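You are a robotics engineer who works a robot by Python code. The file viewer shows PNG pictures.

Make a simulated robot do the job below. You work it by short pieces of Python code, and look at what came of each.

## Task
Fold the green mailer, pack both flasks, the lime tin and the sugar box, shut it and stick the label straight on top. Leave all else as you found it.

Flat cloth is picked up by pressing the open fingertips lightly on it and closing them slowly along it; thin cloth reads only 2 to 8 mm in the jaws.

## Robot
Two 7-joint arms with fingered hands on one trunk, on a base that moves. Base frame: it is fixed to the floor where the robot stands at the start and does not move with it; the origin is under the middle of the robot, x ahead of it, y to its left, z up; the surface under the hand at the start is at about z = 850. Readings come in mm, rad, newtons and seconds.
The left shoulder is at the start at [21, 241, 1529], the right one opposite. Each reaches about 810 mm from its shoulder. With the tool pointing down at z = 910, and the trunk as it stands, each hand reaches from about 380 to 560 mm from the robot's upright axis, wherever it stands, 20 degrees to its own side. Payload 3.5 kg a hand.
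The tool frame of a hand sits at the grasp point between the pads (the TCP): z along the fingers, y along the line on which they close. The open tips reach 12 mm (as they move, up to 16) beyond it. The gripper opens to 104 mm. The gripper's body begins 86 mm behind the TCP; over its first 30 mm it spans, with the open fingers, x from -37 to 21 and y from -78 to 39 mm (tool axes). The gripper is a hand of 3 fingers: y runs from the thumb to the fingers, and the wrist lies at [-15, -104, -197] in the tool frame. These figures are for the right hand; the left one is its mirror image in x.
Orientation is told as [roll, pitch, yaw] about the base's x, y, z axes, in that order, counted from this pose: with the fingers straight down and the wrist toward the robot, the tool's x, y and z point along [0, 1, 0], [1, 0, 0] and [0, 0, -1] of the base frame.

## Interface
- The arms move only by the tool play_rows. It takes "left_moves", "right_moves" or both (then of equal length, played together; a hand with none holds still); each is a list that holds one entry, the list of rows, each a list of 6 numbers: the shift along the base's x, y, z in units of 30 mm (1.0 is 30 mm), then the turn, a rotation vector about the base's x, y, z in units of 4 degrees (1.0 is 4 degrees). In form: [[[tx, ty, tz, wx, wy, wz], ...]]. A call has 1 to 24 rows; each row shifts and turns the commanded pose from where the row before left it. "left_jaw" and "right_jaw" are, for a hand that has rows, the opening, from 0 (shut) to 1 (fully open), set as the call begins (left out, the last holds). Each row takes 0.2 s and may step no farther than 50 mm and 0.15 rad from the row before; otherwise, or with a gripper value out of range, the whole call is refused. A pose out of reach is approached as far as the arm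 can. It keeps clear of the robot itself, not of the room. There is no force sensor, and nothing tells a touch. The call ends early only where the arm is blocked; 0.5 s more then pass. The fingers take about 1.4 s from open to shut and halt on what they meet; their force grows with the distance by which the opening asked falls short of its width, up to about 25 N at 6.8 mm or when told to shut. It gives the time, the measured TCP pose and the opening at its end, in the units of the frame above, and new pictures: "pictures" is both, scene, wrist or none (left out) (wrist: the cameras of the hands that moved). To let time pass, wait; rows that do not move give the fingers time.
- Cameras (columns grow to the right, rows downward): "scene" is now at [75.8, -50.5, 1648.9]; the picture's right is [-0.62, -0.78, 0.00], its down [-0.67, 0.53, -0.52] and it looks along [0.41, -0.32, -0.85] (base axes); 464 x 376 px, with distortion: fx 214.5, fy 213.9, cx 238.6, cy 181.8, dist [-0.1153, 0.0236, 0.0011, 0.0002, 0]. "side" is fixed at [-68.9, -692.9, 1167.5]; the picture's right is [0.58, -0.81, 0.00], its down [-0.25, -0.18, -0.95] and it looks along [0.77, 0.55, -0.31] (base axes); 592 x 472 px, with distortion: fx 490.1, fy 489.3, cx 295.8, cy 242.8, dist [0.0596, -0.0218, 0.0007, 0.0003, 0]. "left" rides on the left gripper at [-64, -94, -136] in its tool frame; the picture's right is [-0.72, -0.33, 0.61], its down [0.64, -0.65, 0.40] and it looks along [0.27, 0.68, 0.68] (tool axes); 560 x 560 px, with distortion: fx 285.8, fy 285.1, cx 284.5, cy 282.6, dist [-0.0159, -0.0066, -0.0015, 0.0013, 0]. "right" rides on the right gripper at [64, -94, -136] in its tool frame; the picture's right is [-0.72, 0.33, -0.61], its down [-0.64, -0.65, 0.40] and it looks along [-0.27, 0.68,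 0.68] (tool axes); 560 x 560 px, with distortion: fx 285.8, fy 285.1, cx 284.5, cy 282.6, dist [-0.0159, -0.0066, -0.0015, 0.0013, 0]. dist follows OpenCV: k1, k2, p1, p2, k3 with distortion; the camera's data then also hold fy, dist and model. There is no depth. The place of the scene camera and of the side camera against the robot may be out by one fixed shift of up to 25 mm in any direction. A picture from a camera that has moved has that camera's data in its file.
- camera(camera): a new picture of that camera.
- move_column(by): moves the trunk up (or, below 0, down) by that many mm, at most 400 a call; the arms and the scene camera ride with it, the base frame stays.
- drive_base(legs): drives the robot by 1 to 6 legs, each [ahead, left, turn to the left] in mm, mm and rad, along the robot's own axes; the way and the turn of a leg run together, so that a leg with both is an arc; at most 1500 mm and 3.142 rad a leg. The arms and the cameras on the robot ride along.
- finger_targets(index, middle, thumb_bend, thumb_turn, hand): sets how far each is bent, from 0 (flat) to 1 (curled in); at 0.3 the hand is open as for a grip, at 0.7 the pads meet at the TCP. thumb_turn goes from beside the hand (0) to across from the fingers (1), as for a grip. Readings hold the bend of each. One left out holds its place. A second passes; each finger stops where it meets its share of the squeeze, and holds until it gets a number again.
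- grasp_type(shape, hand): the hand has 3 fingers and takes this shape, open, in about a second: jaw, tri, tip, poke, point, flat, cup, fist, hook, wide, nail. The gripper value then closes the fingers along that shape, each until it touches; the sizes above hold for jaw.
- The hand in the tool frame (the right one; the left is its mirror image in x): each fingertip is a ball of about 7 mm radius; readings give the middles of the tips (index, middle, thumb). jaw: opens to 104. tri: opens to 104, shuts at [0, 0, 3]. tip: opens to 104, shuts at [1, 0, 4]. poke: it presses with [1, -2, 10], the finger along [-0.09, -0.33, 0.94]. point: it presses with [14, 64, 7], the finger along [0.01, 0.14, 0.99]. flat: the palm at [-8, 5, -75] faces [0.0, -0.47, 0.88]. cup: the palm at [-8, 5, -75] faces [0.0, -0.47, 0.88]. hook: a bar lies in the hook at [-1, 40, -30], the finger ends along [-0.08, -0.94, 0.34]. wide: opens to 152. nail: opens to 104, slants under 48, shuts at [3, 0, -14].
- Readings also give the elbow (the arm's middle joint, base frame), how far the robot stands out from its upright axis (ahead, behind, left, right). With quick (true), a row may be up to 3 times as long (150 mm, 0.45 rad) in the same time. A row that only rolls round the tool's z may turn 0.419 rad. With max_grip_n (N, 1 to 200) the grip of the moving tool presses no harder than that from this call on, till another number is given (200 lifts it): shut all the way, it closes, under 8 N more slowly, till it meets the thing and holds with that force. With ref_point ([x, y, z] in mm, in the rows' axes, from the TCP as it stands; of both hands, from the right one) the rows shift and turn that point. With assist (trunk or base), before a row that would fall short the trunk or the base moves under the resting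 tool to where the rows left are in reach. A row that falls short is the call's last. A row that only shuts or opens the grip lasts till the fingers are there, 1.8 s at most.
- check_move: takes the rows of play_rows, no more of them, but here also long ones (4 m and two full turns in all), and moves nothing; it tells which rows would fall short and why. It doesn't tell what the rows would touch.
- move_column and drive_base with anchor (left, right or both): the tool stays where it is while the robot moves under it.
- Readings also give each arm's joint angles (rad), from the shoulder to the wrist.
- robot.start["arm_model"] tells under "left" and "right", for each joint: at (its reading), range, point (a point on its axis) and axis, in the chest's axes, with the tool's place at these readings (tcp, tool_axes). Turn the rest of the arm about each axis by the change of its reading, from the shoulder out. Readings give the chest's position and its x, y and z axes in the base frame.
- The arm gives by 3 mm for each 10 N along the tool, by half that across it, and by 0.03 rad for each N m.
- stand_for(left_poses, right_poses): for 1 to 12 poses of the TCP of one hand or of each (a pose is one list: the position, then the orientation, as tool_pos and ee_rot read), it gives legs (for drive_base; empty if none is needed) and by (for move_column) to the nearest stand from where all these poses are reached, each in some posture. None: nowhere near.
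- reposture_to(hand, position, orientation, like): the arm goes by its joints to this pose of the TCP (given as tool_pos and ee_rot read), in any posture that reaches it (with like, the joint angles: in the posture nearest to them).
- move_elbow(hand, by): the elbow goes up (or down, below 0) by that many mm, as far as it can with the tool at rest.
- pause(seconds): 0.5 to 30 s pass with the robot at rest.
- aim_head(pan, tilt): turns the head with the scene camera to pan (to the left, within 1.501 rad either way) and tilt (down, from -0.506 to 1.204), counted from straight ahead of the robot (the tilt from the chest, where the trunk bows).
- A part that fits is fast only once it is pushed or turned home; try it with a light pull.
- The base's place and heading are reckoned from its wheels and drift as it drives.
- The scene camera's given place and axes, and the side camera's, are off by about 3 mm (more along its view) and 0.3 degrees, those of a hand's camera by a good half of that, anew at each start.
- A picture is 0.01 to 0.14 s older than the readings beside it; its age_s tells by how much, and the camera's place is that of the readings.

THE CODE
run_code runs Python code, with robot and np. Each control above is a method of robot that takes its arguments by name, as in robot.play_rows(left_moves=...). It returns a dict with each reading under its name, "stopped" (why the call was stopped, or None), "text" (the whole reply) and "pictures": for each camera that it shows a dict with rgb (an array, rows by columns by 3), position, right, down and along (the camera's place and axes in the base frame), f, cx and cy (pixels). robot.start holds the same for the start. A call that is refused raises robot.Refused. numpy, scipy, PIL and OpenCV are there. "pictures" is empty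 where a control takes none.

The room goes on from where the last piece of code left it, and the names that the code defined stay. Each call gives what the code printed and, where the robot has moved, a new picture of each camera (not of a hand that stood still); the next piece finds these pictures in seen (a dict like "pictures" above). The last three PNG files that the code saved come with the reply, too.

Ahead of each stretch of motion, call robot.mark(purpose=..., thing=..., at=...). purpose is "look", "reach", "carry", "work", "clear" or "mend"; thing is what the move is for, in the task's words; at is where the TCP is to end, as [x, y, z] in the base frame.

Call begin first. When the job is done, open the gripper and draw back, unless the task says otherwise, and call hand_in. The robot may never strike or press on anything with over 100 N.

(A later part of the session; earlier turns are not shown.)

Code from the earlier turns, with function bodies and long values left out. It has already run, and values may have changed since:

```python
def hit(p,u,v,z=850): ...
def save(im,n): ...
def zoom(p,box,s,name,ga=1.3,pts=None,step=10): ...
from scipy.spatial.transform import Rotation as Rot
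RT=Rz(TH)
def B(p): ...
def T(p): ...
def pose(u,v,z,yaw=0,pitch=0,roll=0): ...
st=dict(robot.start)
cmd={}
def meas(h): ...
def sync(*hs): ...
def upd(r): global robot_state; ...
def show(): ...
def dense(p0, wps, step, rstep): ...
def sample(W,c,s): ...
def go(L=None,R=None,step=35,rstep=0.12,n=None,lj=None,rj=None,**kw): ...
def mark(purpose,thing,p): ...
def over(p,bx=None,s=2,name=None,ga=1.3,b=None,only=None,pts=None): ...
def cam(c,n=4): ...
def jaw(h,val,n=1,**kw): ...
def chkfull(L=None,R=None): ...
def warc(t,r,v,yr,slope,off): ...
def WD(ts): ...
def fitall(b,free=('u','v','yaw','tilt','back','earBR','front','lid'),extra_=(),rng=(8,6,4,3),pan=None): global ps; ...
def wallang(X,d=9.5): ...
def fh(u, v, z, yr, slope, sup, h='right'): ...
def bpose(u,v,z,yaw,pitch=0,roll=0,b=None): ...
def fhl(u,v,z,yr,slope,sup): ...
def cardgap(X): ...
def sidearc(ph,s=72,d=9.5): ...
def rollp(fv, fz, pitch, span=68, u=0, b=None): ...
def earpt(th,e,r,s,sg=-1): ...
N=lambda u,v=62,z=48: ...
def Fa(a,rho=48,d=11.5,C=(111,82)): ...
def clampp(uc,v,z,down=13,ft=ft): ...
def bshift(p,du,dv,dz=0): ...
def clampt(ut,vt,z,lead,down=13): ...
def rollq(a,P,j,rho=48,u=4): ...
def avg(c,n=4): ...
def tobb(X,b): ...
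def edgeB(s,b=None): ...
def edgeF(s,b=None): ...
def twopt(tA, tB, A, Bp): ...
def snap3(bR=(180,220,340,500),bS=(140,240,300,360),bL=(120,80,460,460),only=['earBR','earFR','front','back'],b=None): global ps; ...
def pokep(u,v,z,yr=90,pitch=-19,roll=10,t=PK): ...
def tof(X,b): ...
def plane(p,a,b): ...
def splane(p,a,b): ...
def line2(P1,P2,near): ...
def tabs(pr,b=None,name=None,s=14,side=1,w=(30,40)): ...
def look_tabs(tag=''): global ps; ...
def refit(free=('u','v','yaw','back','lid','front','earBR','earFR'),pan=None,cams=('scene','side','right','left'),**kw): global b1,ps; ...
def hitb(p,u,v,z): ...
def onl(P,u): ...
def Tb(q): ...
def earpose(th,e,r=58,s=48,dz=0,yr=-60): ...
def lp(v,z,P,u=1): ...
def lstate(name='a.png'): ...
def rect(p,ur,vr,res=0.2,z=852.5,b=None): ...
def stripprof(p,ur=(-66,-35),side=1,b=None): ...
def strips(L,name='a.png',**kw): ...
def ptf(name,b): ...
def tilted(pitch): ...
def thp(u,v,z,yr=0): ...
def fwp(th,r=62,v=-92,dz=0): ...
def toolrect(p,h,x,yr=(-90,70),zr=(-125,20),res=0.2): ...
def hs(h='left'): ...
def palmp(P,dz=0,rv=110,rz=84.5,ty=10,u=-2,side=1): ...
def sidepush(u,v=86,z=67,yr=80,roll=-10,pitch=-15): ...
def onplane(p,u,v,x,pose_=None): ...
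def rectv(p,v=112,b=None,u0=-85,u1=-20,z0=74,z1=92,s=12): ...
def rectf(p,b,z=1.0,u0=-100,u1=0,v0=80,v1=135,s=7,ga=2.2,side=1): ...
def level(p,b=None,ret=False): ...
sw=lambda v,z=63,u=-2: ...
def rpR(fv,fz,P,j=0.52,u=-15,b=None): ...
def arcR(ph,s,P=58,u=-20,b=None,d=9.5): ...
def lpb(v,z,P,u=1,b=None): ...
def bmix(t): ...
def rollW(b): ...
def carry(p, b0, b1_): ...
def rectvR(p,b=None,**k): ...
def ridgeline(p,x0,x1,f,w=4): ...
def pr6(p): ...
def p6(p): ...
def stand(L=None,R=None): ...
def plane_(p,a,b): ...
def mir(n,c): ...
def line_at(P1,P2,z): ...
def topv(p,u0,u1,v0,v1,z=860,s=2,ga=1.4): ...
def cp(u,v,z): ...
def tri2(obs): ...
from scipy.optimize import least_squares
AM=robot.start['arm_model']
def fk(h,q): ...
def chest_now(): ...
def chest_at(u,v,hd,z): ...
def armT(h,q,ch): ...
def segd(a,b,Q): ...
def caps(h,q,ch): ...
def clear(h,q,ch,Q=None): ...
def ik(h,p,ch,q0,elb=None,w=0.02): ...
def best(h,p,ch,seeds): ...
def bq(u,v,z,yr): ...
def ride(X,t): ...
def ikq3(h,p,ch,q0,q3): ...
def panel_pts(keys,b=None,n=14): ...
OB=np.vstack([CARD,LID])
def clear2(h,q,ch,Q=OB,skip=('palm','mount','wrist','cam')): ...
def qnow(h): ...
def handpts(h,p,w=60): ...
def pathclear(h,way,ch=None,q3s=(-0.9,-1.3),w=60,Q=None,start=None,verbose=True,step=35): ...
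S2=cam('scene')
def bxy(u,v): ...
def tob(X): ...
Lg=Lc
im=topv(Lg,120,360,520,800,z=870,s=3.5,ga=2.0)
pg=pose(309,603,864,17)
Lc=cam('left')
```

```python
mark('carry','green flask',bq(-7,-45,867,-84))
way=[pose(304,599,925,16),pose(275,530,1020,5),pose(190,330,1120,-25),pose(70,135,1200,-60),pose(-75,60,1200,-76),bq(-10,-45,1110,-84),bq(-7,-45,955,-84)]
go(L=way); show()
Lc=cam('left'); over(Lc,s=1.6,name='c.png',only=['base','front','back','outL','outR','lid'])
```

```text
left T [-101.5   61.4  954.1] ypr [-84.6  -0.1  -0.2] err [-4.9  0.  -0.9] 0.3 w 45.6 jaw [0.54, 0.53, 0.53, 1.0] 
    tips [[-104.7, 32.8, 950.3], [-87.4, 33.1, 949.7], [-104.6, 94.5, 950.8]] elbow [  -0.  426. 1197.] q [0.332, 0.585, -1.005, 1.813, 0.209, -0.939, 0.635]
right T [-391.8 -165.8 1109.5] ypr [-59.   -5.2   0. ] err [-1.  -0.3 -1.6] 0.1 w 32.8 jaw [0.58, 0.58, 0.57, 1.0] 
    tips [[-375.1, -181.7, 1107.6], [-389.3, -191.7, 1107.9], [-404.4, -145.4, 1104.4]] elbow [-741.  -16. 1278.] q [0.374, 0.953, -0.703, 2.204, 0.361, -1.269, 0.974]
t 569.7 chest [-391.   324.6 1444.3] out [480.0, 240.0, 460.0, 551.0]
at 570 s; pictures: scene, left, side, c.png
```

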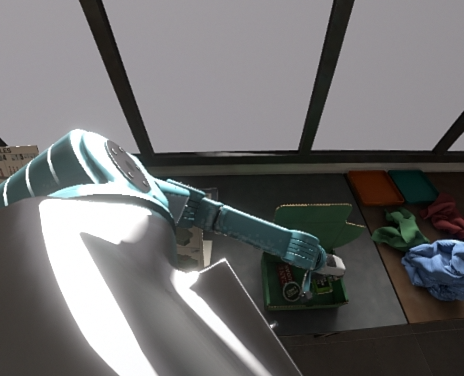

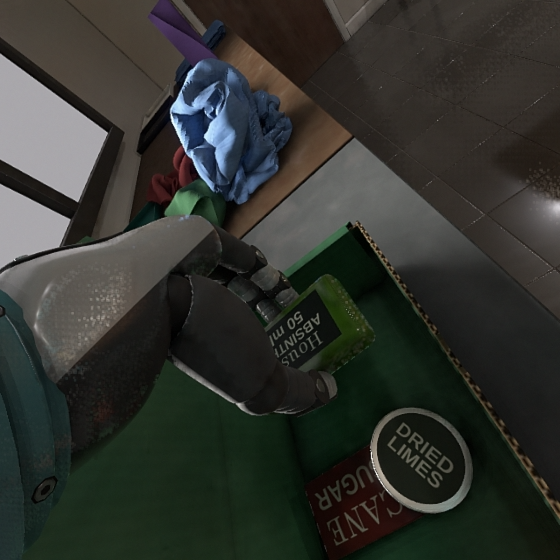

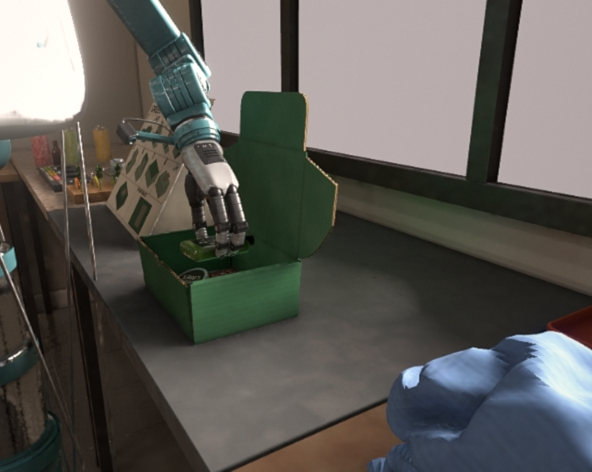

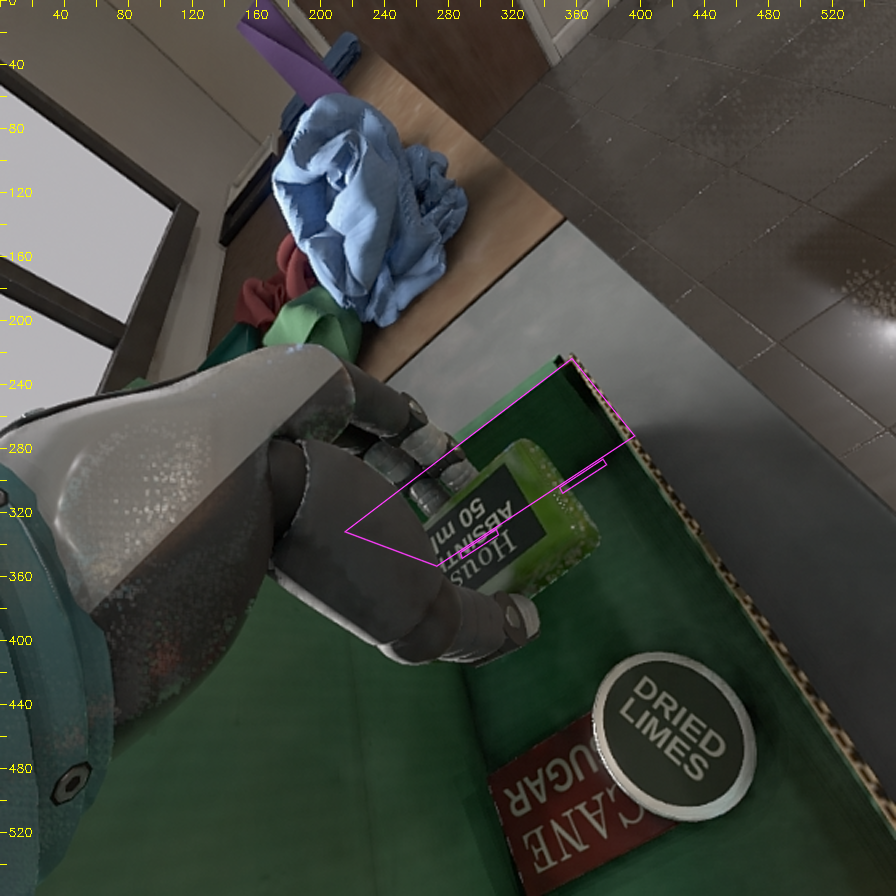

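```python
for z in(875,880,885): print(np.round(tob(T(hit(Lc,421,460,z)))), np.round(np.linalg.norm(hit(Lc,398,412,z)-hit(Lc,446,511,z)),1))
pd=bq(-3,-46,867.5,-84)
mark('carry','green flask',pd)
go(L=[pd],step=24); hs('left')
mark('clear','green flask',bq(-10,-45,1100,-84))
jaw('left',0.6,n=3); hs('left')
Lc=cam('left'); zoom(Lc,(200,200,560,560),2.5,'c.png',ga=1.6)
```

```text
[-26.  27. 875.] 56.4
[-27.  28. 880.] 55.1
[-28.  28. 885.] 53.8
left TCP box [ -4.4 -45.9  14.7] err [-1.4  0.1 -1.3] ang 0.2 bend [0.54, 0.53, 0.53, 1.0] w 45.6
   tips box [[-7.1, -74.6, 11.0], [10.1, -74.0, 10.4], [-7.9, -12.9, 11.3]] tool [[-5.8, 28.2, 3.8], [11.4, 29.5, 4.4], [0.0, -33.2, 3.3]]
left TCP box [ -4.3 -45.7  14.6] err [-1.3  0.3 -1.4] ang 0.2 bend [0.46, 0.46, 0.46, 0.99] w 63.3
   tips box [[-6.5, -83.9, 10.9], [10.5, -82.9, 10.6], [-9.0, -6.1, 12.6]] tool [[-6.3, 37.8, 3.7], [10.7, 38.6, 4.0], [-0.4, -39.9, 2.0]]
at 573 s; pictures: scene, left, side, c.png
```

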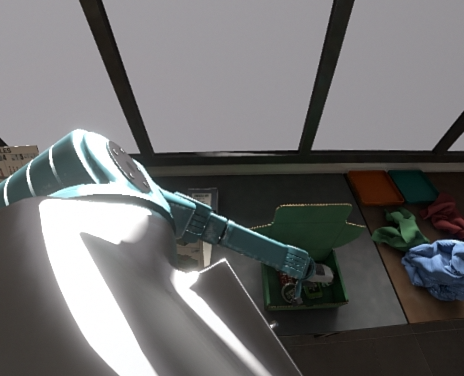

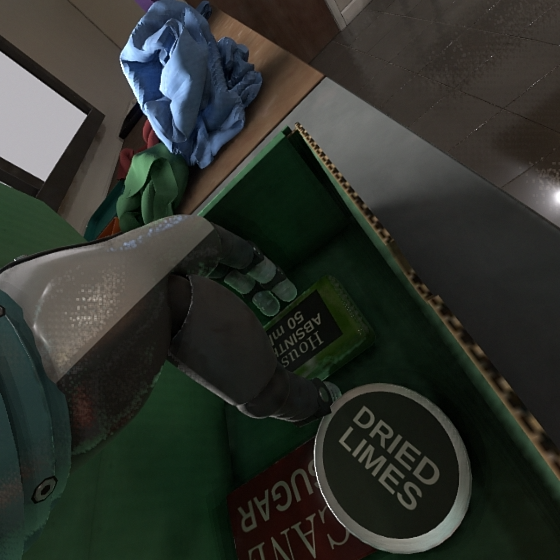

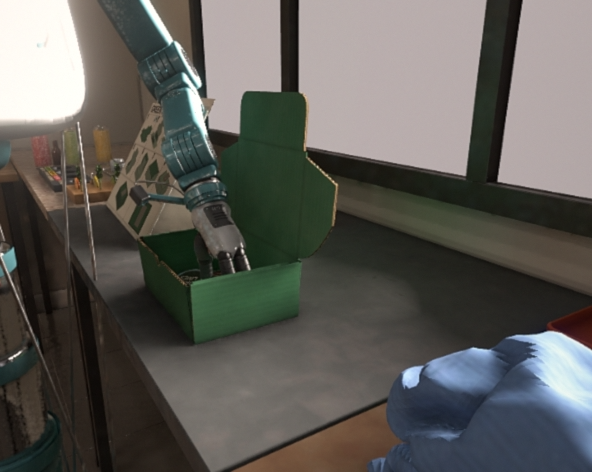

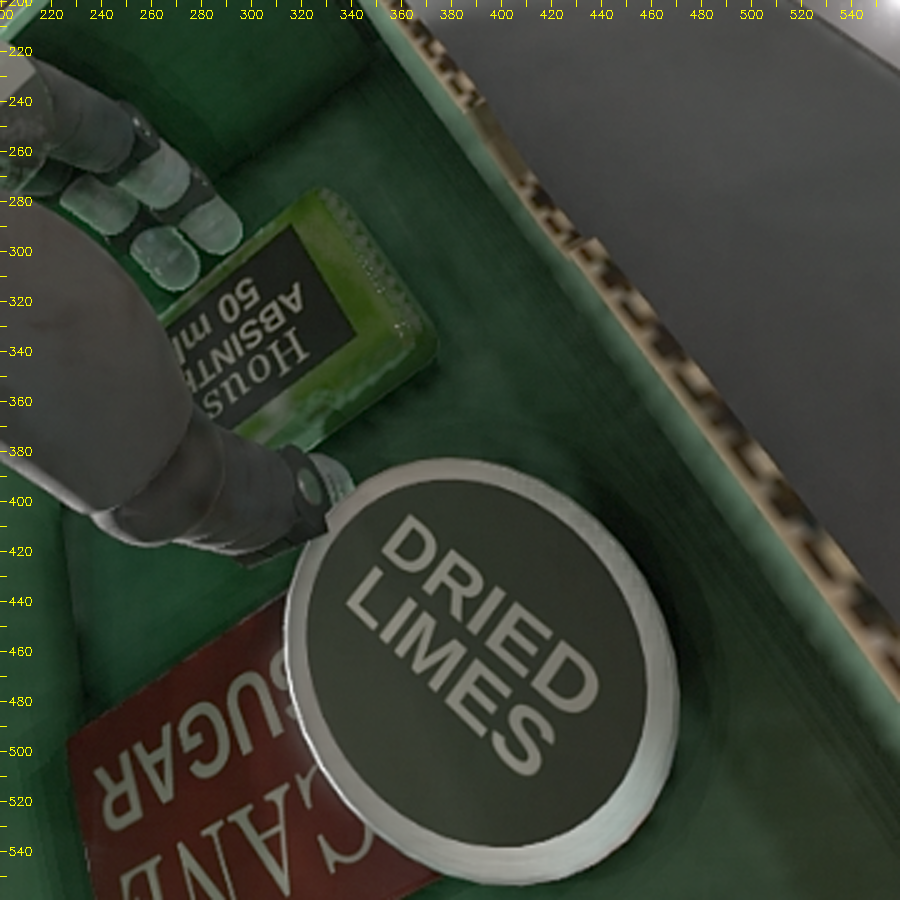

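```python
print(np.round(AM['left']['range'],2).tolist())
def scan(h,p,ch,q0s=None,q3s=np.arange(-2.6,0.9,0.3)):
    res=[]
    for q3 in q3s:
        best=None
        for q0 in (q0s or [np.array([0.3,0.9,q3,1.0,0.3,-0.4,s]) for s in(-1.5,0.8)]):
            q,e=ikq3(h,p,ch,q0,q3)
            if best is None or e<best[1]: best=(q,e)
        q,e=best
        if e<1.5 and abs(q[2]-q3)<0.1: res.append((round(q3,1),clear(h,q,ch,OB)[0],np.round(q,2).tolist()))
    return res
pa=pose(190,728,864,-207.5)
for (u,v,hd,z) in[(-395,332,-58,1340),(-392,480,-58,1445),(-392,480,-58,1380),(-392,560,-58,1445),(-392,560,-58,1400),(-392,640,-58,1420)]:
    ch=chest_at(u,v,hd,z); r=scan('left',pa,ch)
    print((u,v,hd,z),[(a,b) for a,b,c in r]); 
    if r: print('    ',r[len(r)//2][2])
```

```text
[[-1.15, 2.97], [-0.4, 2.57], [-2.57, 2.57], [0.03, 2.51], [-2.86, 2.86], [-2.01, 2.01], [-3.0, 3.0]]
(-395, 332, -58, 1340) [(np.float64(-2.6), 61), (np.float64(-2.3), 62), (np.float64(-2.0), 62), (np.float64(-1.7), 60), (np.float64(-1.4), 57), (np.float64(-1.1), 53), (np.float64(-0.8), 47), (np.float64(-0.5), 39), (np.float64(-0.2), 29), (np.float64(0.1), 16), (np.float64(0.4), 2), (np.float64(0.7), -11)]
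     [-0.16, 1.25, -0.8, 0.47, -1.16, 1.38, -0.59]
(-392, 480, -58, 1445) []
(-392, 480, -58, 1380) [(np.float64(-2.6), 112), (np.float64(-2.3), 108), (np.float64(-2.0), 102), (np.float64(-1.7), 96), (np.float64(-1.4), 88), (np.float64(-1.1), 79), (np.float64(-0.8), 68), (np.float64(-0.5), 52), (np.float64(0.1), 7), (np.float64(0.4), -20), (np.float64(0.7), -42)]
     [0.23, 1.25, -1.1, 0.83, -1.25, 1.35, -0.13]
(-392, 560, -58, 1445) []
(-392, 560, -58, 1400) [(np.float64(-2.6), 110), (np.float64(-2.3), 107), (np.float64(-2.0), 100), (np.float64(-1.7), 92), (np.float64(-1.4), 82), (np.float64(-1.1), 70), (np.float64(-0.8), 56), (np.float64(-0.5), 38), (np.float64(0.4), -23), (np.float64(0.7), -36)]
     [0.41, 1.1, -1.1, 0.77, -1.4, 1.43, 0.0]
(-392, 640, -58, 1420) [(np.float64(-2.6), 85), (np.float64(-2.3), 84), (np.float64(-2.0), 79), (np.float64(-1.7), 73), (np.float64(-1.4), 64), (np.float64(-1.1), 54), (np.float64(-0.8), 43), (np.float64(-0.5), 31), (np.float64(0.4), 0), (np.float64(0.7), -4)]
     [0.6, 0.84, -1.1, 0.47, -1.54, 1.52, -0.0]
at 573 s; pictures: none, as the robot has not moved
```

```python
ch0=chest_now()
def chz(dz): return (ch0[0]+[0,0,dz],ch0[1])
way1=[bq(-5,-45,950,-84),bq(-10,-45,1100,-84),pose(-55,70,1195,-90),pose(55,150,1195,-115),pose(170,350,1175,-160),pose(200,560,1160,-195)]
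o=pathclear('left',way1,w=64,q3s=(-0.7,-1.1,-1.5),verbose=False)
for r in o[::2]: print(*r)
print(chkfull(L=way1))
print('low')
way2=[pose(200,690,980,-207.5),pose(192,726,925,-207.5),pose(190,728,864,-207.5)]
q_save=st['left_joint angles']
st['left_joint angles']=ikq3('left',way1[-1],ch0,np.array([0.3,1.2,-1.1,1.6,-0.8,0.6,-0.6]),-1.1)[0]; print(np.round(st['left_joint angles'],2))
o=pathclear('left',way2,ch=chz(-115),start=pose(200,560,1045,-195),w=72,q3s=(-0.3,-0.7,-1.1,-1.5))
st['left_joint angles']=q_save
print(st['trunk travel left (down, up)'], st['stands out'])
```

```text
[-93.0, 61.0, 901.0] (0, (47, 'wrist'), np.float64(1.6)) (0, (37, 'elbow'), np.float64(1.6)) (0, (21, 'fore'), np.float64(1.6)) 68
[-95.0, 61.0, 969.0] (0, (51, 'wrist'), np.float64(1.86)) (0, (39, 'fore'), np.float64(1.86)) (0, (30, 'fore'), np.float64(1.86)) 74
[-98.0, 61.0, 1037.0] (0, (48, 'elbow'), np.float64(2.06)) (0, (61, 'mount'), np.float64(2.06)) (0, (61, 'mount'), np.float64(2.06)) 79
[-97.0, 62.0, 1105.0] (0, (48, 'elbow'), np.float64(2.21)) (0, (79, 'palm'), np.float64(2.21)) (0, (79, 'palm'), np.float64(2.21)) 82
[-69.0, 67.0, 1166.0] (0, (88, 'elbow'), np.float64(2.27)) (0, (89, 'palm'), np.float64(2.27)) (0, (89, 'palm'), np.float64(2.27)) 57
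[-26.0, 91.0, 1195.0] (0, (95, 'palm'), np.float64(2.25)) (0, (95, 'palm'), np.float64(2.25)) (0, (95, 'palm'), np.float64(2.25)) 36
[29.0, 131.0, 1195.0] (0, (91, 'palm'), np.float64(2.13)) (0, (91, 'palm'), np.float64(2.13)) (0, (91, 'palm'), np.float64(2.13)) 25
[73.0, 181.0, 1192.0] (0, (98, 'palm'), np.float64(1.99)) (0, (98, 'palm'), np.float64(1.99)) (0, (98, 'palm'), np.float64(1.99)) 38
[107.0, 240.0, 1186.0] (0, (113, 'palm'), np.float64(1.86)) (0, (113, 'palm'), np.float64(1.86)) (0, (113, 'palm'), np.float64(1.86)) 62
[141.0, 299.0, 1180.0] (0, (150, 'palm'), np.float64(1.69)) (0, (150, 'palm'), np.float64(1.69)) (0, (150, 'palm'), np.float64(1.69)) 116
[171.0, 359.0, 1174.0] (0, (165, 'palm'), np.float64(1.52)) (0, (165, 'palm'), np.float64(1.52)) (0, (165, 'palm'), np.float64(1.52)) 111
[181.0, 426.0, 1170.0] (0, (157, 'palm'), np.float64(1.47)) (0, (157, 'palm'), np.float64(1.47)) (0, (157, 'palm'), np.float64(1.47)) 102
[190.0, 493.0, 1165.0] (0, (157, 'palm'), np.float64(1.42)) (0, (157, 'palm'), np.float64(1.42)) (0, (157, 'palm'), np.float64(1.42)) 106
[200.0, 560.0, 1160.0] (4, (157, 'palm'), np.float64(1.36)) (1, (157, 'palm'), np.float64(1.36)) (0, (157, 'palm'), np.float64(1.36)) 109
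every row is in reach
low
[ 0.36  1.86 -1.1   1.36 -0.96  1.59  0.14]
[200.0, 590.0, 1030.0] (2, (97, 'palm'), np.float64(1.31)) (1, (96, 'palm'), np.float64(1.32)) (0, (96, 'palm'), np.float64(1.32)) (0, (96, 'palm'), np.float64(1.32)) 86
[200.0, 621.0, 1015.0] (2, (97, 'palm'), np.float64(1.26)) (1, (96, 'palm'), np.float64(1.27)) (0, (96, 'palm'), np.float64(1.27)) (0, (96, 'palm'), np.float64(1.27)) 87
[200.0, 651.0, 999.0] (2, (99, 'palm'), np.float64(1.19)) (1, (98, 'palm'), np.float64(1.2)) (0, (97, 'palm'), np.float64(1.21)) (0, (97, 'palm'), np.float64(1.21)) 91
[200.0, 682.0, 984.0] (2, (103, 'palm'), np.float64(1.11)) (1, (101, 'palm'), np.float64(1.13)) (0, (101, 'palm'), np.float64(1.13)) (0, (101, 'palm'), np.float64(1.13)) 97
[197.0, 704.0, 959.0] (3, (110, 'palm'), np.float64(1.01)) (0, (108, 'palm'), np.float64(1.04)) (0, (108, 'palm'), np.float64(1.04)) (0, (108, 'palm'), np.float64(1.04)) 107
[193.0, 722.0, 931.0] (2, (120, 'palm'), np.float64(0.88)) (0, (118, 'palm'), np.float64(0.91)) (0, (118, 'palm'), np.float64(0.91)) (0, (118, 'palm'), np.float64(0.91)) 118
[191.0, 727.0, 898.0] (0, (88, 'elbow'), np.float64(0.77)) (0, (96, 'elbow'), np.float64(0.77)) (0, (100, 'elbow'), np.float64(0.77)) (0, (102, 'elbow'), np.float64(0.77)) 132
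[190.0, 728.0, 864.0] (0, (35, 'elbow'), np.float64(0.55)) (0, (49, 'elbow'), np.float64(0.55)) (0, (57, 'elbow'), np.float64(0.55)) (0, (62, 'elbow'), np.float64(0.55)) 149
[-539.0, 215.0] [480.0, 240.0, 434.0, 551.0]
at 573 s; pictures: scene, side
```

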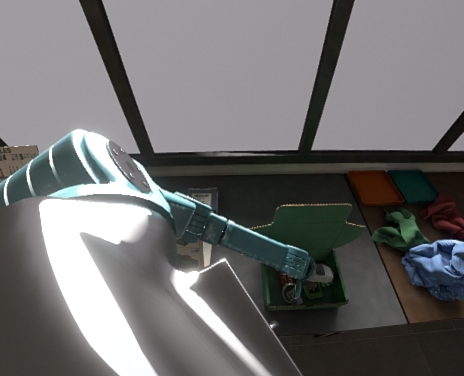

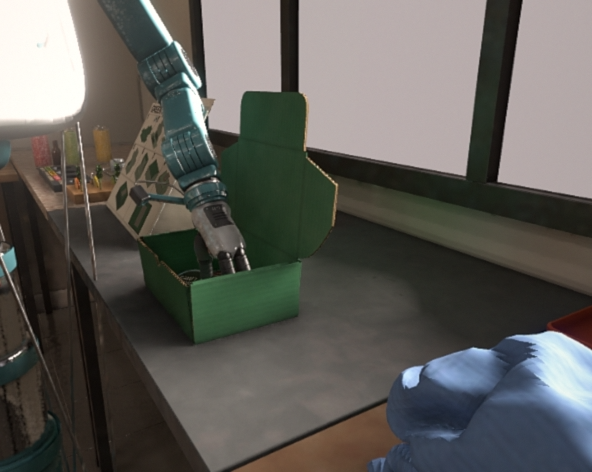

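```python
mark('reach','amber flask',pose(190,728,864,-207.5))
go(L=way1,lj=0.62)
upd(robot.move_column(by=-115)); sync(); show(); print(st['chest axes'],st['stopped'])
```

```text
left T [ 198.9  559.9 1046. ] ypr [ 1.65e+02  1.00e-01 -1.00e-01] err [0. 0. 0.] 0.0 w 64.7 jaw [0.45, 0.46, 0.45, 0.99] 
    tips [[162.4, 576.2, 1042.3], [158.1, 559.0, 1041.9], [237.6, 550.0, 1044.0]] elbow [  72.  598. 1390.] q [0.586, 1.878, -1.253, 1.396, 2.14, -1.606, -2.988]
right T [-391.7 -164.6  995.3] ypr [-59.   -5.3   0. ] err [0. 0. 0.] 0.0 w 32.8 jaw [0.58, 0.58, 0.57, 1.0] 
    tips [[-374.9, -180.4, 993.5], [-389.2, -190.5, 993.8], [-404.3, -144.2, 990.1]] elbow [-727.   14. 1116.] q [0.199, 0.805, -0.44, 2.253, 0.314, -1.347, 0.784]
t 581.9 chest [-384.7  313.6 1330.1] out [480.0, 240.0, 768.0, 525.0]
[[0.164, -0.9852, -0.0495], [0.9864, 0.1642, 0.0], [0.0081, -0.0488, 0.9988]] None
at 582 s; pictures: scene, right, left, side
```

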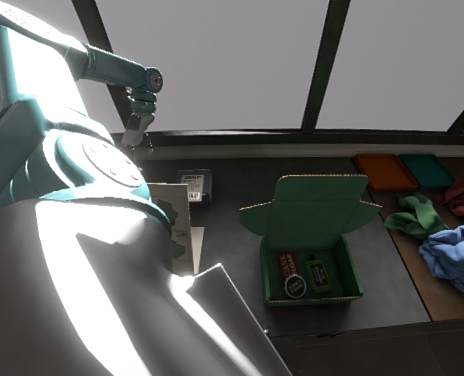

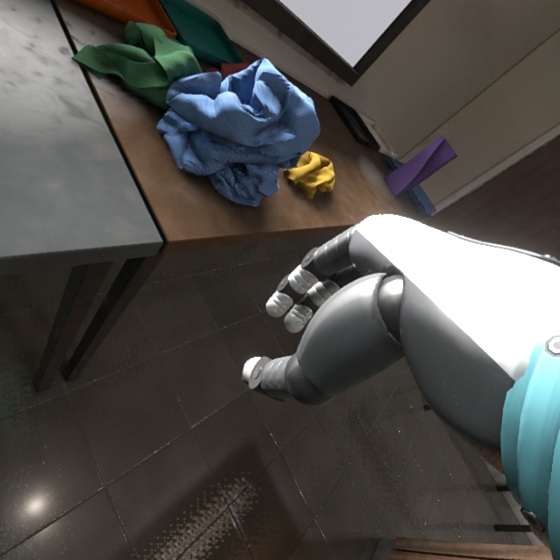

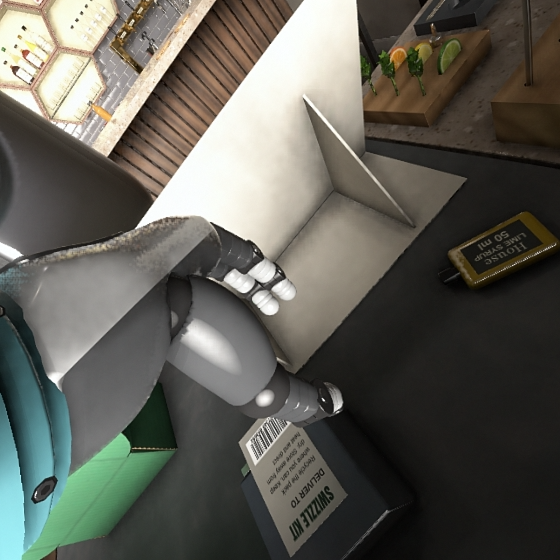

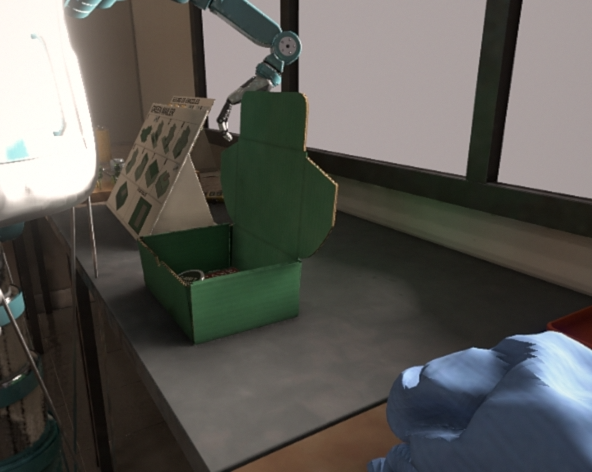

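```python
Ld=cam('left',6); S4=cam('scene',6)
im=topv(Ld,100,300,620,820,z=870,s=4,ga=1.8); save(im,'a.png')
zoom(Ld,(220,380,430,560),4.5,'b.png',ga=1.4)
way2=[pose(200,690,980,-207.5),pose(192,726,925,-207.5),pose(190,728,864,-207.5)]
print(chkfull(L=way2))
ch=chest_now()
for p in way2:
    print(np.round(T(p[0])))
    q=qnow('left')
    for q3 in np.arange(-2.5,0.5,0.25):
        q1,e=ikq3('left',p,ch,q,q3); print('  ',round(q3,2),round(e,1),np.round(q1,2),clear('left',q1,ch,OB))
```

```text
left hand would fall short: row 1, 2, 3 (row 1: joint 7 at its end (1 is at the shoulder); short by 105.0 mm and 0.157 rad; another posture of the arm reaches the last pose; with assist the robot looks for a place from which the rows are in reach)
[200. 690. 980.]
   -2.5 55.1 [ 1.49  1.98 -2.07  1.47  1.55 -1.58 -2.97] (79, 'palm')
   -2.25 55.0 [ 1.47  1.98 -2.05  1.47  1.56 -1.56 -2.97] (79, 'palm')
   -2.0 55.0 [ 1.44  1.97 -2.04  1.47  1.57 -1.55 -2.97] (78, 'palm')
   -1.75 55.0 [ 1.41  1.97 -2.03  1.47  1.59 -1.54 -2.97] (78, 'palm')
   -1.5 55.1 [ 1.37  1.96 -2.01  1.48  1.6  -1.52 -2.97] (78, 'palm')
   -1.25 55.2 [ 1.33  1.96 -1.99  1.48  1.61 -1.51 -2.97] (78, 'palm')
   -1.0 55.3 [ 1.29  1.95 -1.97  1.48  1.63 -1.49 -2.97] (77, 'palm')
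   -0.75 55.5 [ 1.24  1.95 -1.95  1.49  1.65 -1.46 -2.97] (77, 'palm')
   -0.5 55.8 [ 1.18  1.94 -1.92  1.49  1.67 -1.44 -2.97] (77, 'palm')
   -0.25 56.2 [ 1.11  1.93 -1.88  1.49  1.69 -1.41 -2.97] (77, 'palm')
   0.0 56.7 [ 1.03  1.92 -1.84  1.5   1.72 -1.38 -2.97] (77, 'palm')
   0.25 57.4 [ 0.93  1.91 -1.79  1.5   1.75 -1.35 -2.97] (78, 'palm')
[192. 726. 925.]
   -2.5 65.1 [ 1.49  1.92 -2.32  1.39  1.56 -1.31 -2.97] (94, 'palm')
   -2.25 65.1 [ 1.47  1.91 -2.31  1.4   1.57 -1.3  -2.97] (94, 'palm')
   -2.0 65.1 [ 1.44  1.91 -2.29  1.4   1.58 -1.29 -2.97] (93, 'palm')
   -1.75 65.1 [ 1.41  1.9  -2.28  1.41  1.6  -1.27 -2.97] (93, 'palm')
   -1.5 65.2 [ 1.37  1.9  -2.26  1.41  1.61 -1.26 -2.97] (93, 'palm')
   -1.25 65.3 [ 1.32  1.89 -2.23  1.42  1.63 -1.24 -2.97] (92, 'palm')
   -1.0 65.6 [ 1.25  1.88 -2.2   1.42  1.65 -1.21 -2.97] (92, 'palm')
   -0.75 66.0 [ 1.15  1.86 -2.14  1.43  1.68 -1.18 -2.97] (92, 'palm')
   -0.5 66.9 [ 0.97  1.83 -2.04  1.43  1.74 -1.12 -2.97] (92, 'palm')
   -0.25 68.7 [ 0.68  1.79 -1.84  1.44  1.81 -1.04 -2.97] (93, 'palm')
   0.0 70.5 [ 0.42  1.77 -1.65  1.44  1.86 -0.99 -2.97] (94, 'palm')
   0.25 71.9 [ 0.22  1.76 -1.5   1.43  1.9  -0.97 -2.97] (96, 'palm')
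[190. 728. 864.]
   -2.5 69.4 [ 1.39  1.74 -2.54  1.34  1.73 -0.99 -2.97] (80, 'fore')
   -2.25 69.4 [ 1.39  1.74 -2.54  1.34  1.73 -0.99 -2.97] (80, 'fore')
   -2.0 69.4 [ 1.39  1.74 -2.54  1.34  1.73 -0.99 -2.97] (80, 'fore')
   -1.75 69.4 [ 1.39  1.74 -2.54  1.34  1.73 -0.99 -2.97] (80, 'fore')
   -1.5 72.2 [ 0.5   1.62 -1.83  1.32  1.88 -0.87 -2.97] (87, 'fore')
   -1.25 72.7 [ 0.11  1.6  -1.45  1.3   1.9  -0.87 -2.97] (87, 'fore')
   -1.0 73.0 [-0.26  1.58 -1.08  1.27  1.9  -0.89 -2.97] (87, 'fore')
   -0.75 68.2 [-1.12  1.32  0.16  1.21  1.59 -1.18 -2.97] (60, 'elbow')
   -0.5 68.1 [-1.12  1.31  0.19  1.21  1.57 -1.19 -2.97] (58, 'elbow')
   -0.25 68.0 [-1.12  1.29  0.21  1.21  1.55 -1.21 -2.97] (56, 'elbow')
   0.0 68.0 [-1.12  1.28  0.23  1.22  1.53 -1.22 -2.97] (55, 'elbow')
   0.25 68.0 [-1.12  1.27  0.25  1.22  1.51 -1.23 -2.97] (53, 'elbow')
at 582 s; pictures: scene, side, a.png, b.png
```

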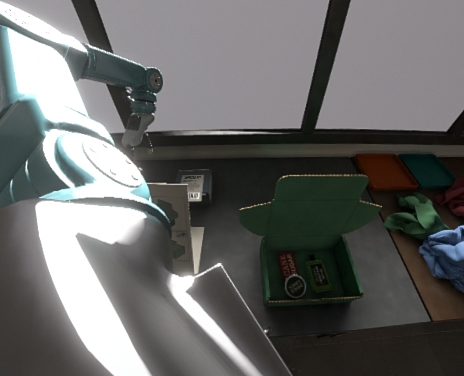

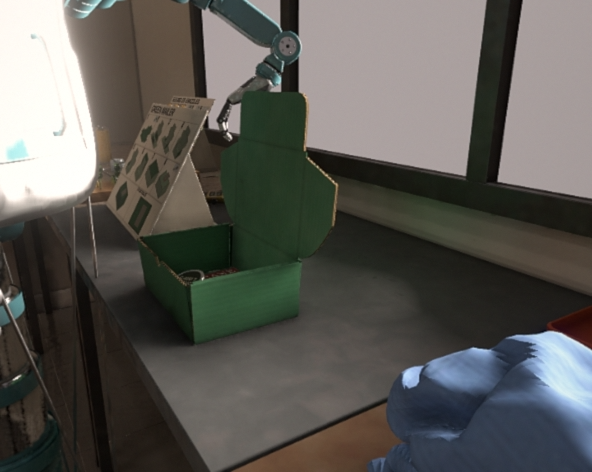

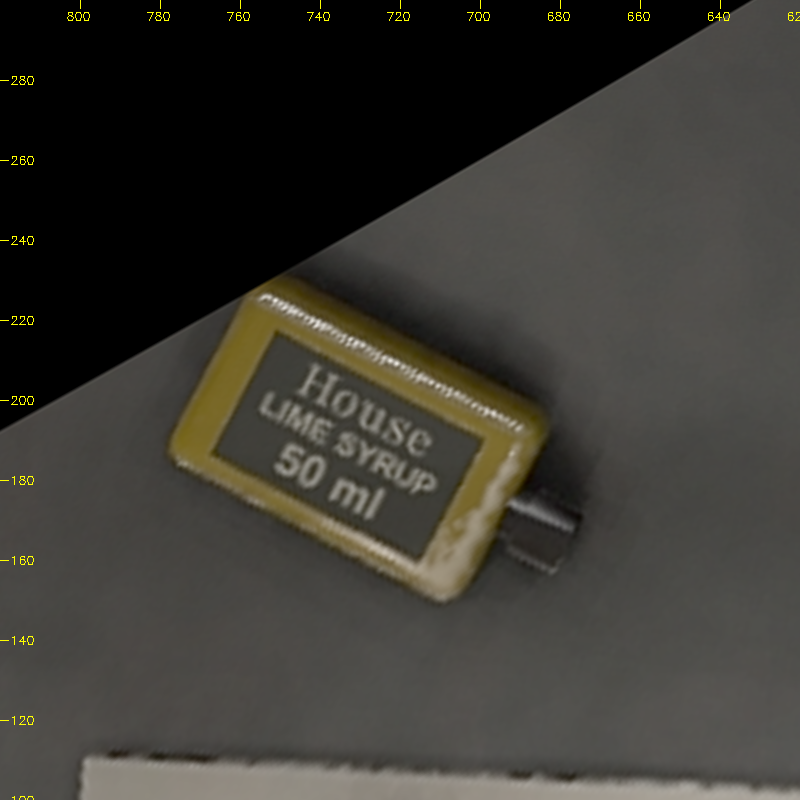

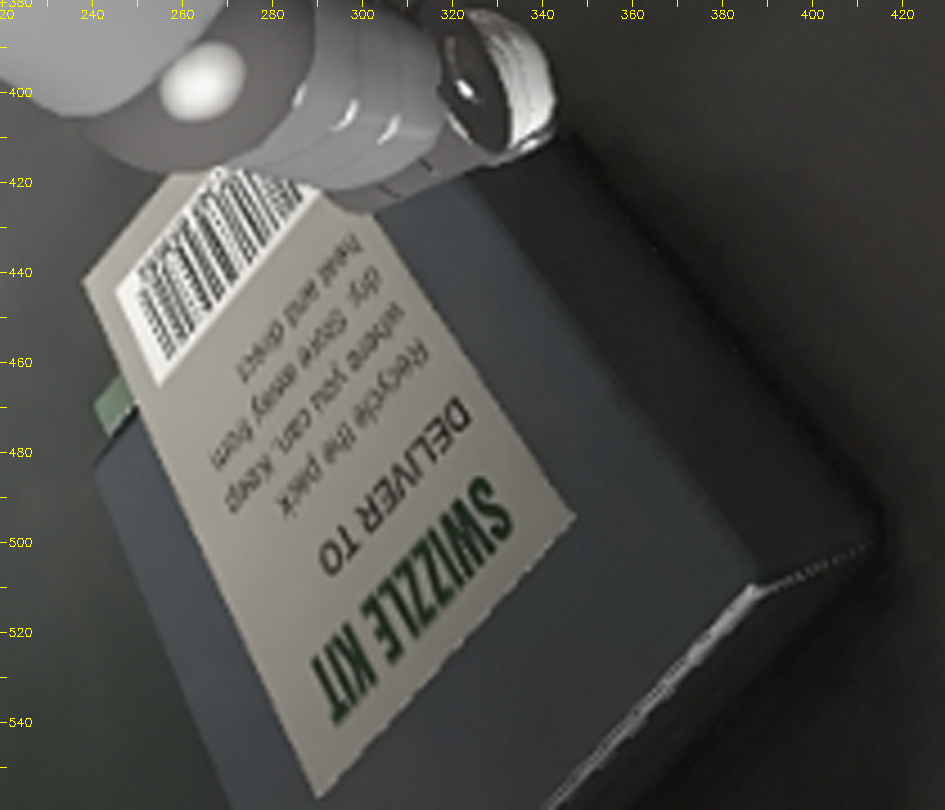

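```python
ch=chest_now(); q0=qnow('left')
def q2pose(h,q,ch):
    P,x,Rt=armT(h,q,ch); return B(x),RT@Rt
pp0=q2pose('left',q0,ch); print(np.round(pp0[0]-meas('left')[0],1), np.degrees(Rot.from_matrix(pp0[1]@meas('left')[1].T).magnitude()))
qe,e=ikq3('left',pose(200,680,985,-207.5),ch,np.array([0.1,1.7,-1.2,1.1,-1.1,1.5,-0.3]),-1.25); print(np.round(qe,2),e)
from scipy.interpolate import CubicSpline
def trial(qm,n=20,verbose=False):
    cs=CubicSpline([0,.5,1],np.array([q0,qm,qe]),bc_type='natural')
    Q=cs(np.linspace(0,1,n+1))[1:]
    ps_=[q2pose('left',q,ch) for q in Q]
    umax=max(max(max(a[0],b[0])+r for n_,a,b,r in caps('left',q,ch)) for q in Q); umax=max(umax,max(T(p[0])[0]+45 for p in ps_))
    cl=min(clear('left',q,ch,OB)[0] for q in Q); zmin=min(T(p[0])[2] for p in ps_)
    L=sum(np.linalg.norm(a[0]-b[0]) for a,b in zip([pp0]+ps_[:-1],ps_))
    r=chkfull(L=ps_+[pose(190,731,925,-207.5),pose(188,733,864,-207.5)])
    if verbose:
        for q,p in zip(Q,ps_): print(np.round(q,2),np.round(T(p[0])))
    return round(umax),cl,round(zmin),round(L),r[:110],ps_
for q1 in(0.3,0.6,0.9):
  for q2 in(1.5,1.8):
    for q4 in(1.9,2.2):
        qm=np.array([q1,q2,-1.25,q4,0.5,0,-1.75]); t=trial(qm); print(q1,q2,q4,np.round(T(q2pose('left',qm,ch)[0])),t[:5])
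```

```text
[-0.9  0.3 -0.3] 0.1956548267132644
[-0.06  1.83 -1.25  1.16 -0.73  1.25 -0.45] 1.0506085282520209e-12
0.3 1.5 1.9 [125. 242. 897.] (352, 15, 882, 951, 'every row is in reach')
0.3 1.5 2.2 [ -7. 198. 952.] (352, -40, 893, 1097, 'every row is in reach')
0.3 1.8 1.9 [235. 329. 963.] (352, 64, 928, 765, 'every row is in reach')
0.3 1.8 2.2 [ 98. 270. 977.] (352, -12, 926, 874, 'every row is in reach')
0.6 1.5 1.9 [ 185.  145. 1007.] (352, 59, 906, 1112, 'every row is in reach')
0.6 1.5 2.2 [  45.  114. 1050.] (352, -25, 911, 1234, 'every row is in reach')
0.6 1.8 1.9 [ 285.  248. 1065.] (387, 101, 944, 937, 'every row is in reach')
0.6 1.8 2.2 [ 146.  191. 1072.] (352, 45, 939, 1025, 'every row is in reach')
0.9 1.5 1.9 [ 225.   79. 1146.] (364, 101, 923, 1307, 'every row is in reach')
0.9 1.5 2.2 [  79.   57. 1173.] (352, 0, 922, 1405, 'every row is in reach')
0.9 1.8 1.9 [ 316.  196. 1191.] (420, 101, 955, 1132, 'every row is in reach')
0.9 1.8 2.2 [ 177.  140. 1190.] (352, 82, 949, 1204, 'every row is in reach')
at 582 s; pictures: scene, side
```

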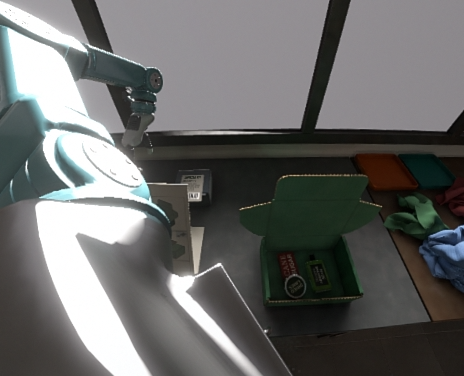

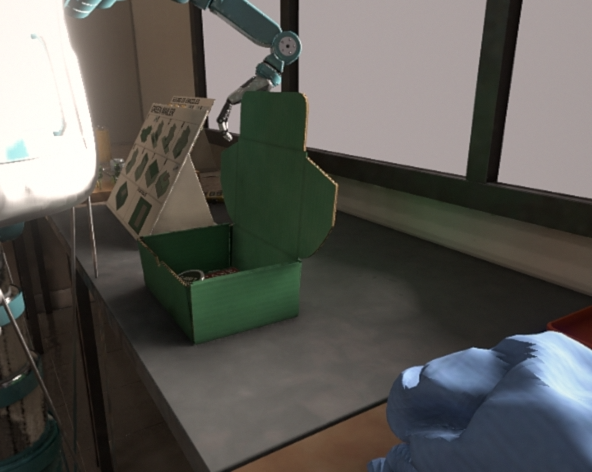

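```python
lo,hi=np.array(AM['left']['range']).T
def wpath(Xm,wm,n=20,q3m=-1.25,Xe=None):
    Xs=CubicSpline([0,.5,1],np.array([T(pp0[0]),Xm,T(q2pose('left',qe,ch)[0])]),bc_type='natural')
    Ws=CubicSpline([0,.5,1],np.array([[q0[2],*q0[4:]],[q3m,*wm],[qe[2],*qe[4:]]]),bc_type='natural')
    q=q0.copy();Q=[];err=0
    for t in np.linspace(0,1,n+1)[1:]:
        w=Ws(t)
        def mk(x): return np.array([x[0],x[1],w[0],x[2],*w[1:]])
        s=least_squares(lambda x: armT('left',mk(x),ch)[1]-Xs(t),np.clip(q[[0,1,3]],lo[[0,1,3]]+.11,hi[[0,1,3]]-.11),bounds=(lo[[0,1,3]]+.1,hi[[0,1,3]]-.1))
        q=mk(s.x);Q.append(q);err=max(err,np.linalg.norm(s.fun))
    return np.array(Q),err
def judge(Q):
    ps_=[q2pose('left',q,ch) for q in Q]
    umax=max(max(max(a[0],b[0])+r for n_,a,b,r in caps('left',q,ch)) for q in Q); umax=max(umax,max(handpts('left',p,64)[:,0].max()+10 for p in ps_))
    cl=min(clear('left',q,ch,OB) for q in Q); zmin=min(handpts('left',p,64)[:,2].min() for p in ps_)
    rot=sum(Rot.from_matrix(a[1]@b[1].T).magnitude() for a,b in zip([pp0]+ps_[:-1],ps_))
    return round(umax),cl,round(zmin),round(rot,2),ps_
for Xm in([250,470,1060],[270,540,1060],[280,560,1100],[260,500,1000],[290,600,1030]):
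    for wm in([0.5,0,-1.75],[1.0,0,-2.0],[0.2,0,-1.2],[1.4,0,-2.4]):
        Q,err=wpath(np.array(Xm,float),wm); j=judge(Q)
        print(Xm,wm,round(err),np.round(Q[9,:4],2),j[:4],chkfull(L=j[4]+[pose(190,731,925,-207.5),pose(188,733,864,-207.5)])[:60])
```

```text
[250, 470, 1060] [0.5, 0, -1.75] 0 [ 0.04  2.31 -1.25  2.09] (353, (81, 'palm'), 982, 2.53) left hand would fall short: row 11, 12, 13, 14, 15, 16, 17, 
[250, 470, 1060] [1.0, 0, -2.0] 0 [ 0.06  2.31 -1.25  2.1 ] (352, (85, 'palm'), 982, 2.29) left hand would fall short: row 12, 13, 14, 15, 16, 17, 18, 
[250, 470, 1060] [0.2, 0, -1.2] 0 [ 0.06  2.31 -1.25  2.1 ] (352, (75, 'palm'), 982, 2.48) left hand would fall short: row 12, 13, 14, 15, 16, 17, 18, 
[250, 470, 1060] [1.4, 0, -2.4] 0 [ 0.06  2.31 -1.25  2.1 ] (352, (90, 'palm'), 982, 2.29) left hand would fall short: row 12, 13, 14, 15, 16, 17, 18, 
[270, 540, 1060] [0.5, 0, -1.75] 0 [-0.18  2.35 -1.25  1.99] (356, (89, 'palm'), 982, 2.42) left hand would fall short: row 11, 12, 13, 14, 15, 16, 17, 
[270, 540, 1060] [1.0, 0, -2.0] 0 [-0.15  2.34 -1.25  2.  ] (354, (92, 'palm'), 982, 2.2) left hand would fall short: row 12, 13, 14, 15, 16, 17, 18, 
[270, 540, 1060] [0.2, 0, -1.2] 0 [-0.15  2.34 -1.25  2.  ] (352, (82, 'palm'), 982, 2.34) left hand would fall short: row 12, 13, 14, 15, 16, 17, 18, 
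[270, 540, 1060] [1.4, 0, -2.4] 0 [-0.15  2.34 -1.25  2.  ] (355, (96, 'palm'), 982, 2.22) left hand would fall short: row 12, 13, 14, 15, 16, 17, 18, 
[280, 560, 1100] [0.5, 0, -1.75] 4 [-0.28  2.47 -1.25  2.  ] (359, (92, 'palm'), 982, 2.54) left hand would fall short: row 11 (row 11: joint 7 at its e
[280, 560, 1100] [1.0, 0, -2.0] 7 [-0.25  2.47 -1.25  2.02] (356, (95, 'palm'), 982, 2.35) left hand would fall short: row 12, 13, 14, 15, 16, 17, 18, 
[280, 560, 1100] [0.2, 0, -1.2] 1 [-0.25  2.47 -1.25  2.02] (353, (86, 'palm'), 982, 2.42) left hand would fall short: row 12, 13, 14, 15, 16, 17, 18, 
[280, 560, 1100] [1.4, 0, -2.4] 13 [-0.25  2.47 -1.25  2.02] (358, (97, 'palm'), 982, 2.42) left hand would fall short: row 12, 13, 14, 15, 16, 17, 18, 
[260, 500, 1000] [0.5, 0, -1.75] 0 [-0.05  2.13 -1.25  1.92] (354, (83, 'mount'), 964, 2.4) every row is in reach
[260, 500, 1000] [1.0, 0, -2.0] 0 [-0.03  2.13 -1.25  1.94] (353, (90, 'palm'), 963, 2.17) left hand would fall short: row 12, 13, 14, 15, 16, 17, 18, 
[260, 500, 1000] [0.2, 0, -1.2] 0 [-0.03  2.13 -1.25  1.94] (352, (72, 'mount'), 965, 2.36) every row is in reach
[260, 500, 1000] [1.4, 0, -2.4] 0 [-0.03  2.13 -1.25  1.94] (353, (94, 'palm'), 961, 2.16) left hand would fall short: row 12, 13, 14, 15, 16, 17, 18, 
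[290, 600, 1030] [0.5, 0, -1.75] 0 [-0.33  2.23 -1.25  1.81] (363, (94, 'palm'), 982, 2.35) left hand would fall short: row 11 (row 11: joint 7 at its e
[290, 600, 1030] [1.0, 0, -2.0] 0 [-0.31  2.22 -1.25  1.83] (358, (96, 'palm'), 982, 2.14) left hand would fall short: row 12, 13, 14, 15, 16, 17, 18, 
[290, 600, 1030] [0.2, 0, -1.2] 0 [-0.31  2.22 -1.25  1.83] (355, (90, 'palm'), 982, 2.27) left hand would fall short: row 12, 13, 14, 15, 16, 17, 18, 
[290, 600, 1030] [1.4, 0, -2.4] 0 [-0.31  2.22 -1.25  1.83] (359, (98, 'palm'), 982, 2.16) left hand would fall short: row 12, 13, 14, 15, 16, 17, 18,
at 582 s; pictures: scene, side
```

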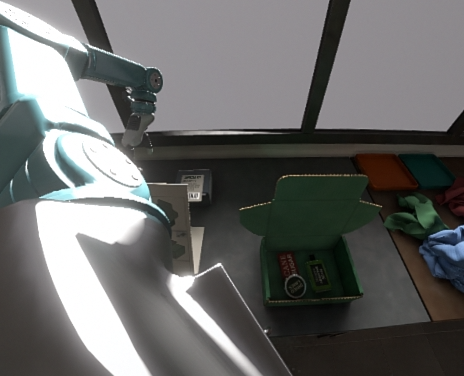

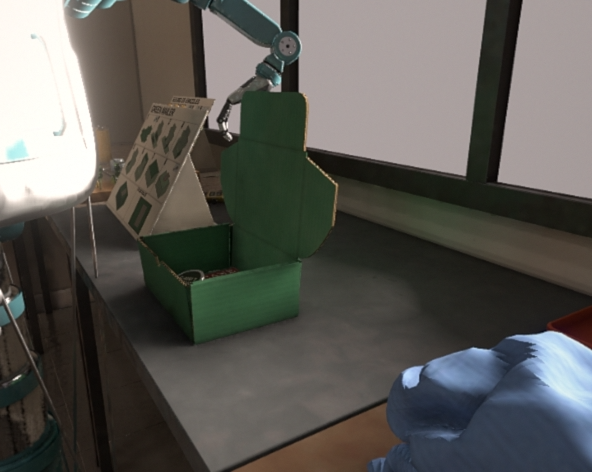

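```python
for Xm in([255,440,1030],[255,400,1030],[260,480,1015]):
    for q3m in(-1.25,-1.5):
      for wm in([0.4,0,-1.5],[0.7,0,-1.7]):
        Q,err=wpath(np.array(Xm,float),wm,q3m=q3m); j=judge(Q)
        print(Xm,q3m,wm,round(err),np.round(Q[9,:4],2),j[:4],chkfull(L=j[4]+[pose(190,731,925,-207.5),pose(188,733,864,-207.5)])[:60])
```

```text
[255, 440, 1030] -1.25 [0.4, 0, -1.5] 0 [ 0.13  2.16 -1.25  2.03] (352, (81, 'mount'), 982, 2.53) every row is in reach
[255, 440, 1030] -1.25 [0.7, 0, -1.7] 0 [ 0.14  2.16 -1.25  2.04] (352, (84, 'palm'), 982, 2.41) left hand would fall short: row 12, 13, 14, 15, 16, 17, 18, 
[255, 440, 1030] -1.5 [0.4, 0, -1.5] 0 [ 0.49  2.11 -1.5   2.03] (352, (76, 'mount'), 981, 2.66) every row is in reach
[255, 440, 1030] -1.5 [0.7, 0, -1.7] 0 [ 0.5   2.11 -1.5   2.04] (352, (82, 'mount'), 980, 2.57) every row is in reach
[255, 400, 1030] -1.25 [0.4, 0, -1.5] 0 [ 0.23  2.1  -1.25  2.03] (352, (81, 'mount'), 981, 2.66) every row is in reach
[255, 400, 1030] -1.25 [0.7, 0, -1.7] 0 [ 0.24  2.1  -1.25  2.03] (352, (85, 'palm'), 981, 2.55) left hand would fall short: row 11, 12, 13, 14, 15, 16, 17, 
[255, 400, 1030] -1.5 [0.4, 0, -1.5] 0 [ 0.57  2.06 -1.5   2.03] (352, (76, 'mount'), 980, 2.77) every row is in reach
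[255, 400, 1030] -1.5 [0.7, 0, -1.7] 0 [ 0.58  2.06 -1.5   2.03] (352, (82, 'mount'), 979, 2.68) every row is in reach
[260, 480, 1015] -1.25 [0.4, 0, -1.5] 0 [ 0.02  2.16 -1.25  1.97] (352, (81, 'mount'), 976, 2.4) every row is in reach
[260, 480, 1015] -1.25 [0.7, 0, -1.7] 0 [ 0.03  2.16 -1.25  1.98] (352, (87, 'palm'), 975, 2.29) left hand would fall short: row 12, 13, 14, 15, 16, 17, 18, 
[260, 480, 1015] -1.5 [0.4, 0, -1.5] 0 [ 0.39  2.11 -1.5   1.97] (352, (77, 'mount'), 973, 2.52) every row is in reach
[260, 480, 1015] -1.5 [0.7, 0, -1.7] 0 [ 0.4   2.11 -1.5   1.98] (352, (83, 'mount'), 972, 2.44) every row is in reach
at 582 s; pictures: scene, side
```

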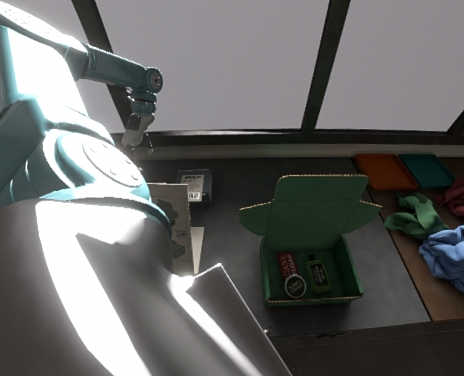

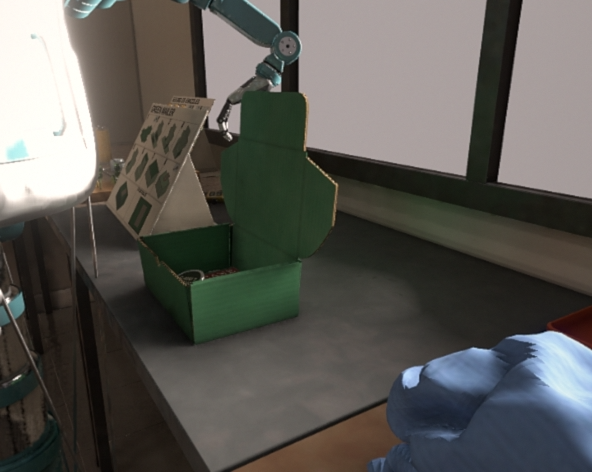

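```python
Q,err=wpath(np.array([258,460,1025.]),[0.35,0,-1.45],q3m=-1.45); j=judge(Q); print(j[:4]); PW=j[4]
print(chkfull(L=PW+[pose(190,731,925,-207.5),pose(188,733,864,-207.5)])[:80])
mark('reach','amber flask',pose(188,733,864,-207.5))
go(L=PW[:13],lj=0.72); show(); print(np.round(Q[12],2))
print(chkfull(L=PW[13:]+[pose(190,731,925,-207.5),pose(188,733,864,-207.5)])[:200])
```

```text
(352, (77, 'mount'), 979, 2.58)
every row is in reach
left T [ 249.7  497.2 1014. ] ypr [151.9  50.2  15.5] err [-1.4 -0.3 -0.7] 0.3 w 74.7 jaw [0.41, 0.41, 0.42, 0.99] 
    tips [[231.2, 512.6, 977.0], [220.1, 500.1, 979.2], [276.6, 482.3, 1046.2]] elbow [  91.  497. 1468.] q [-0.354, 2.196, -1.232, 1.787, 0.883, 0.56, -1.838]
right T [-391.9 -165.   994.9] ypr [-59.   -5.2   0. ] err [-0.3 -0.4 -0.4] 0.1 w 32.8 jaw [0.58, 0.58, 0.57, 1.0] 
    tips [[-375.2, -180.8, 993.0], [-389.5, -190.9, 993.3], [-404.5, -144.6, 989.8]] elbow [-727.   14. 1116.] q [0.199, 0.805, -0.442, 2.253, 0.314, -1.349, 0.785]
t 585.5 chest [-384.4  314.6 1330.4] out [480.0, 240.0, 732.0, 525.0]
[ 0.23  2.11 -1.43  1.78 -0.04  0.41 -1.1 ]
every row is in reach
at 586 s; pictures: scene, left, side
```

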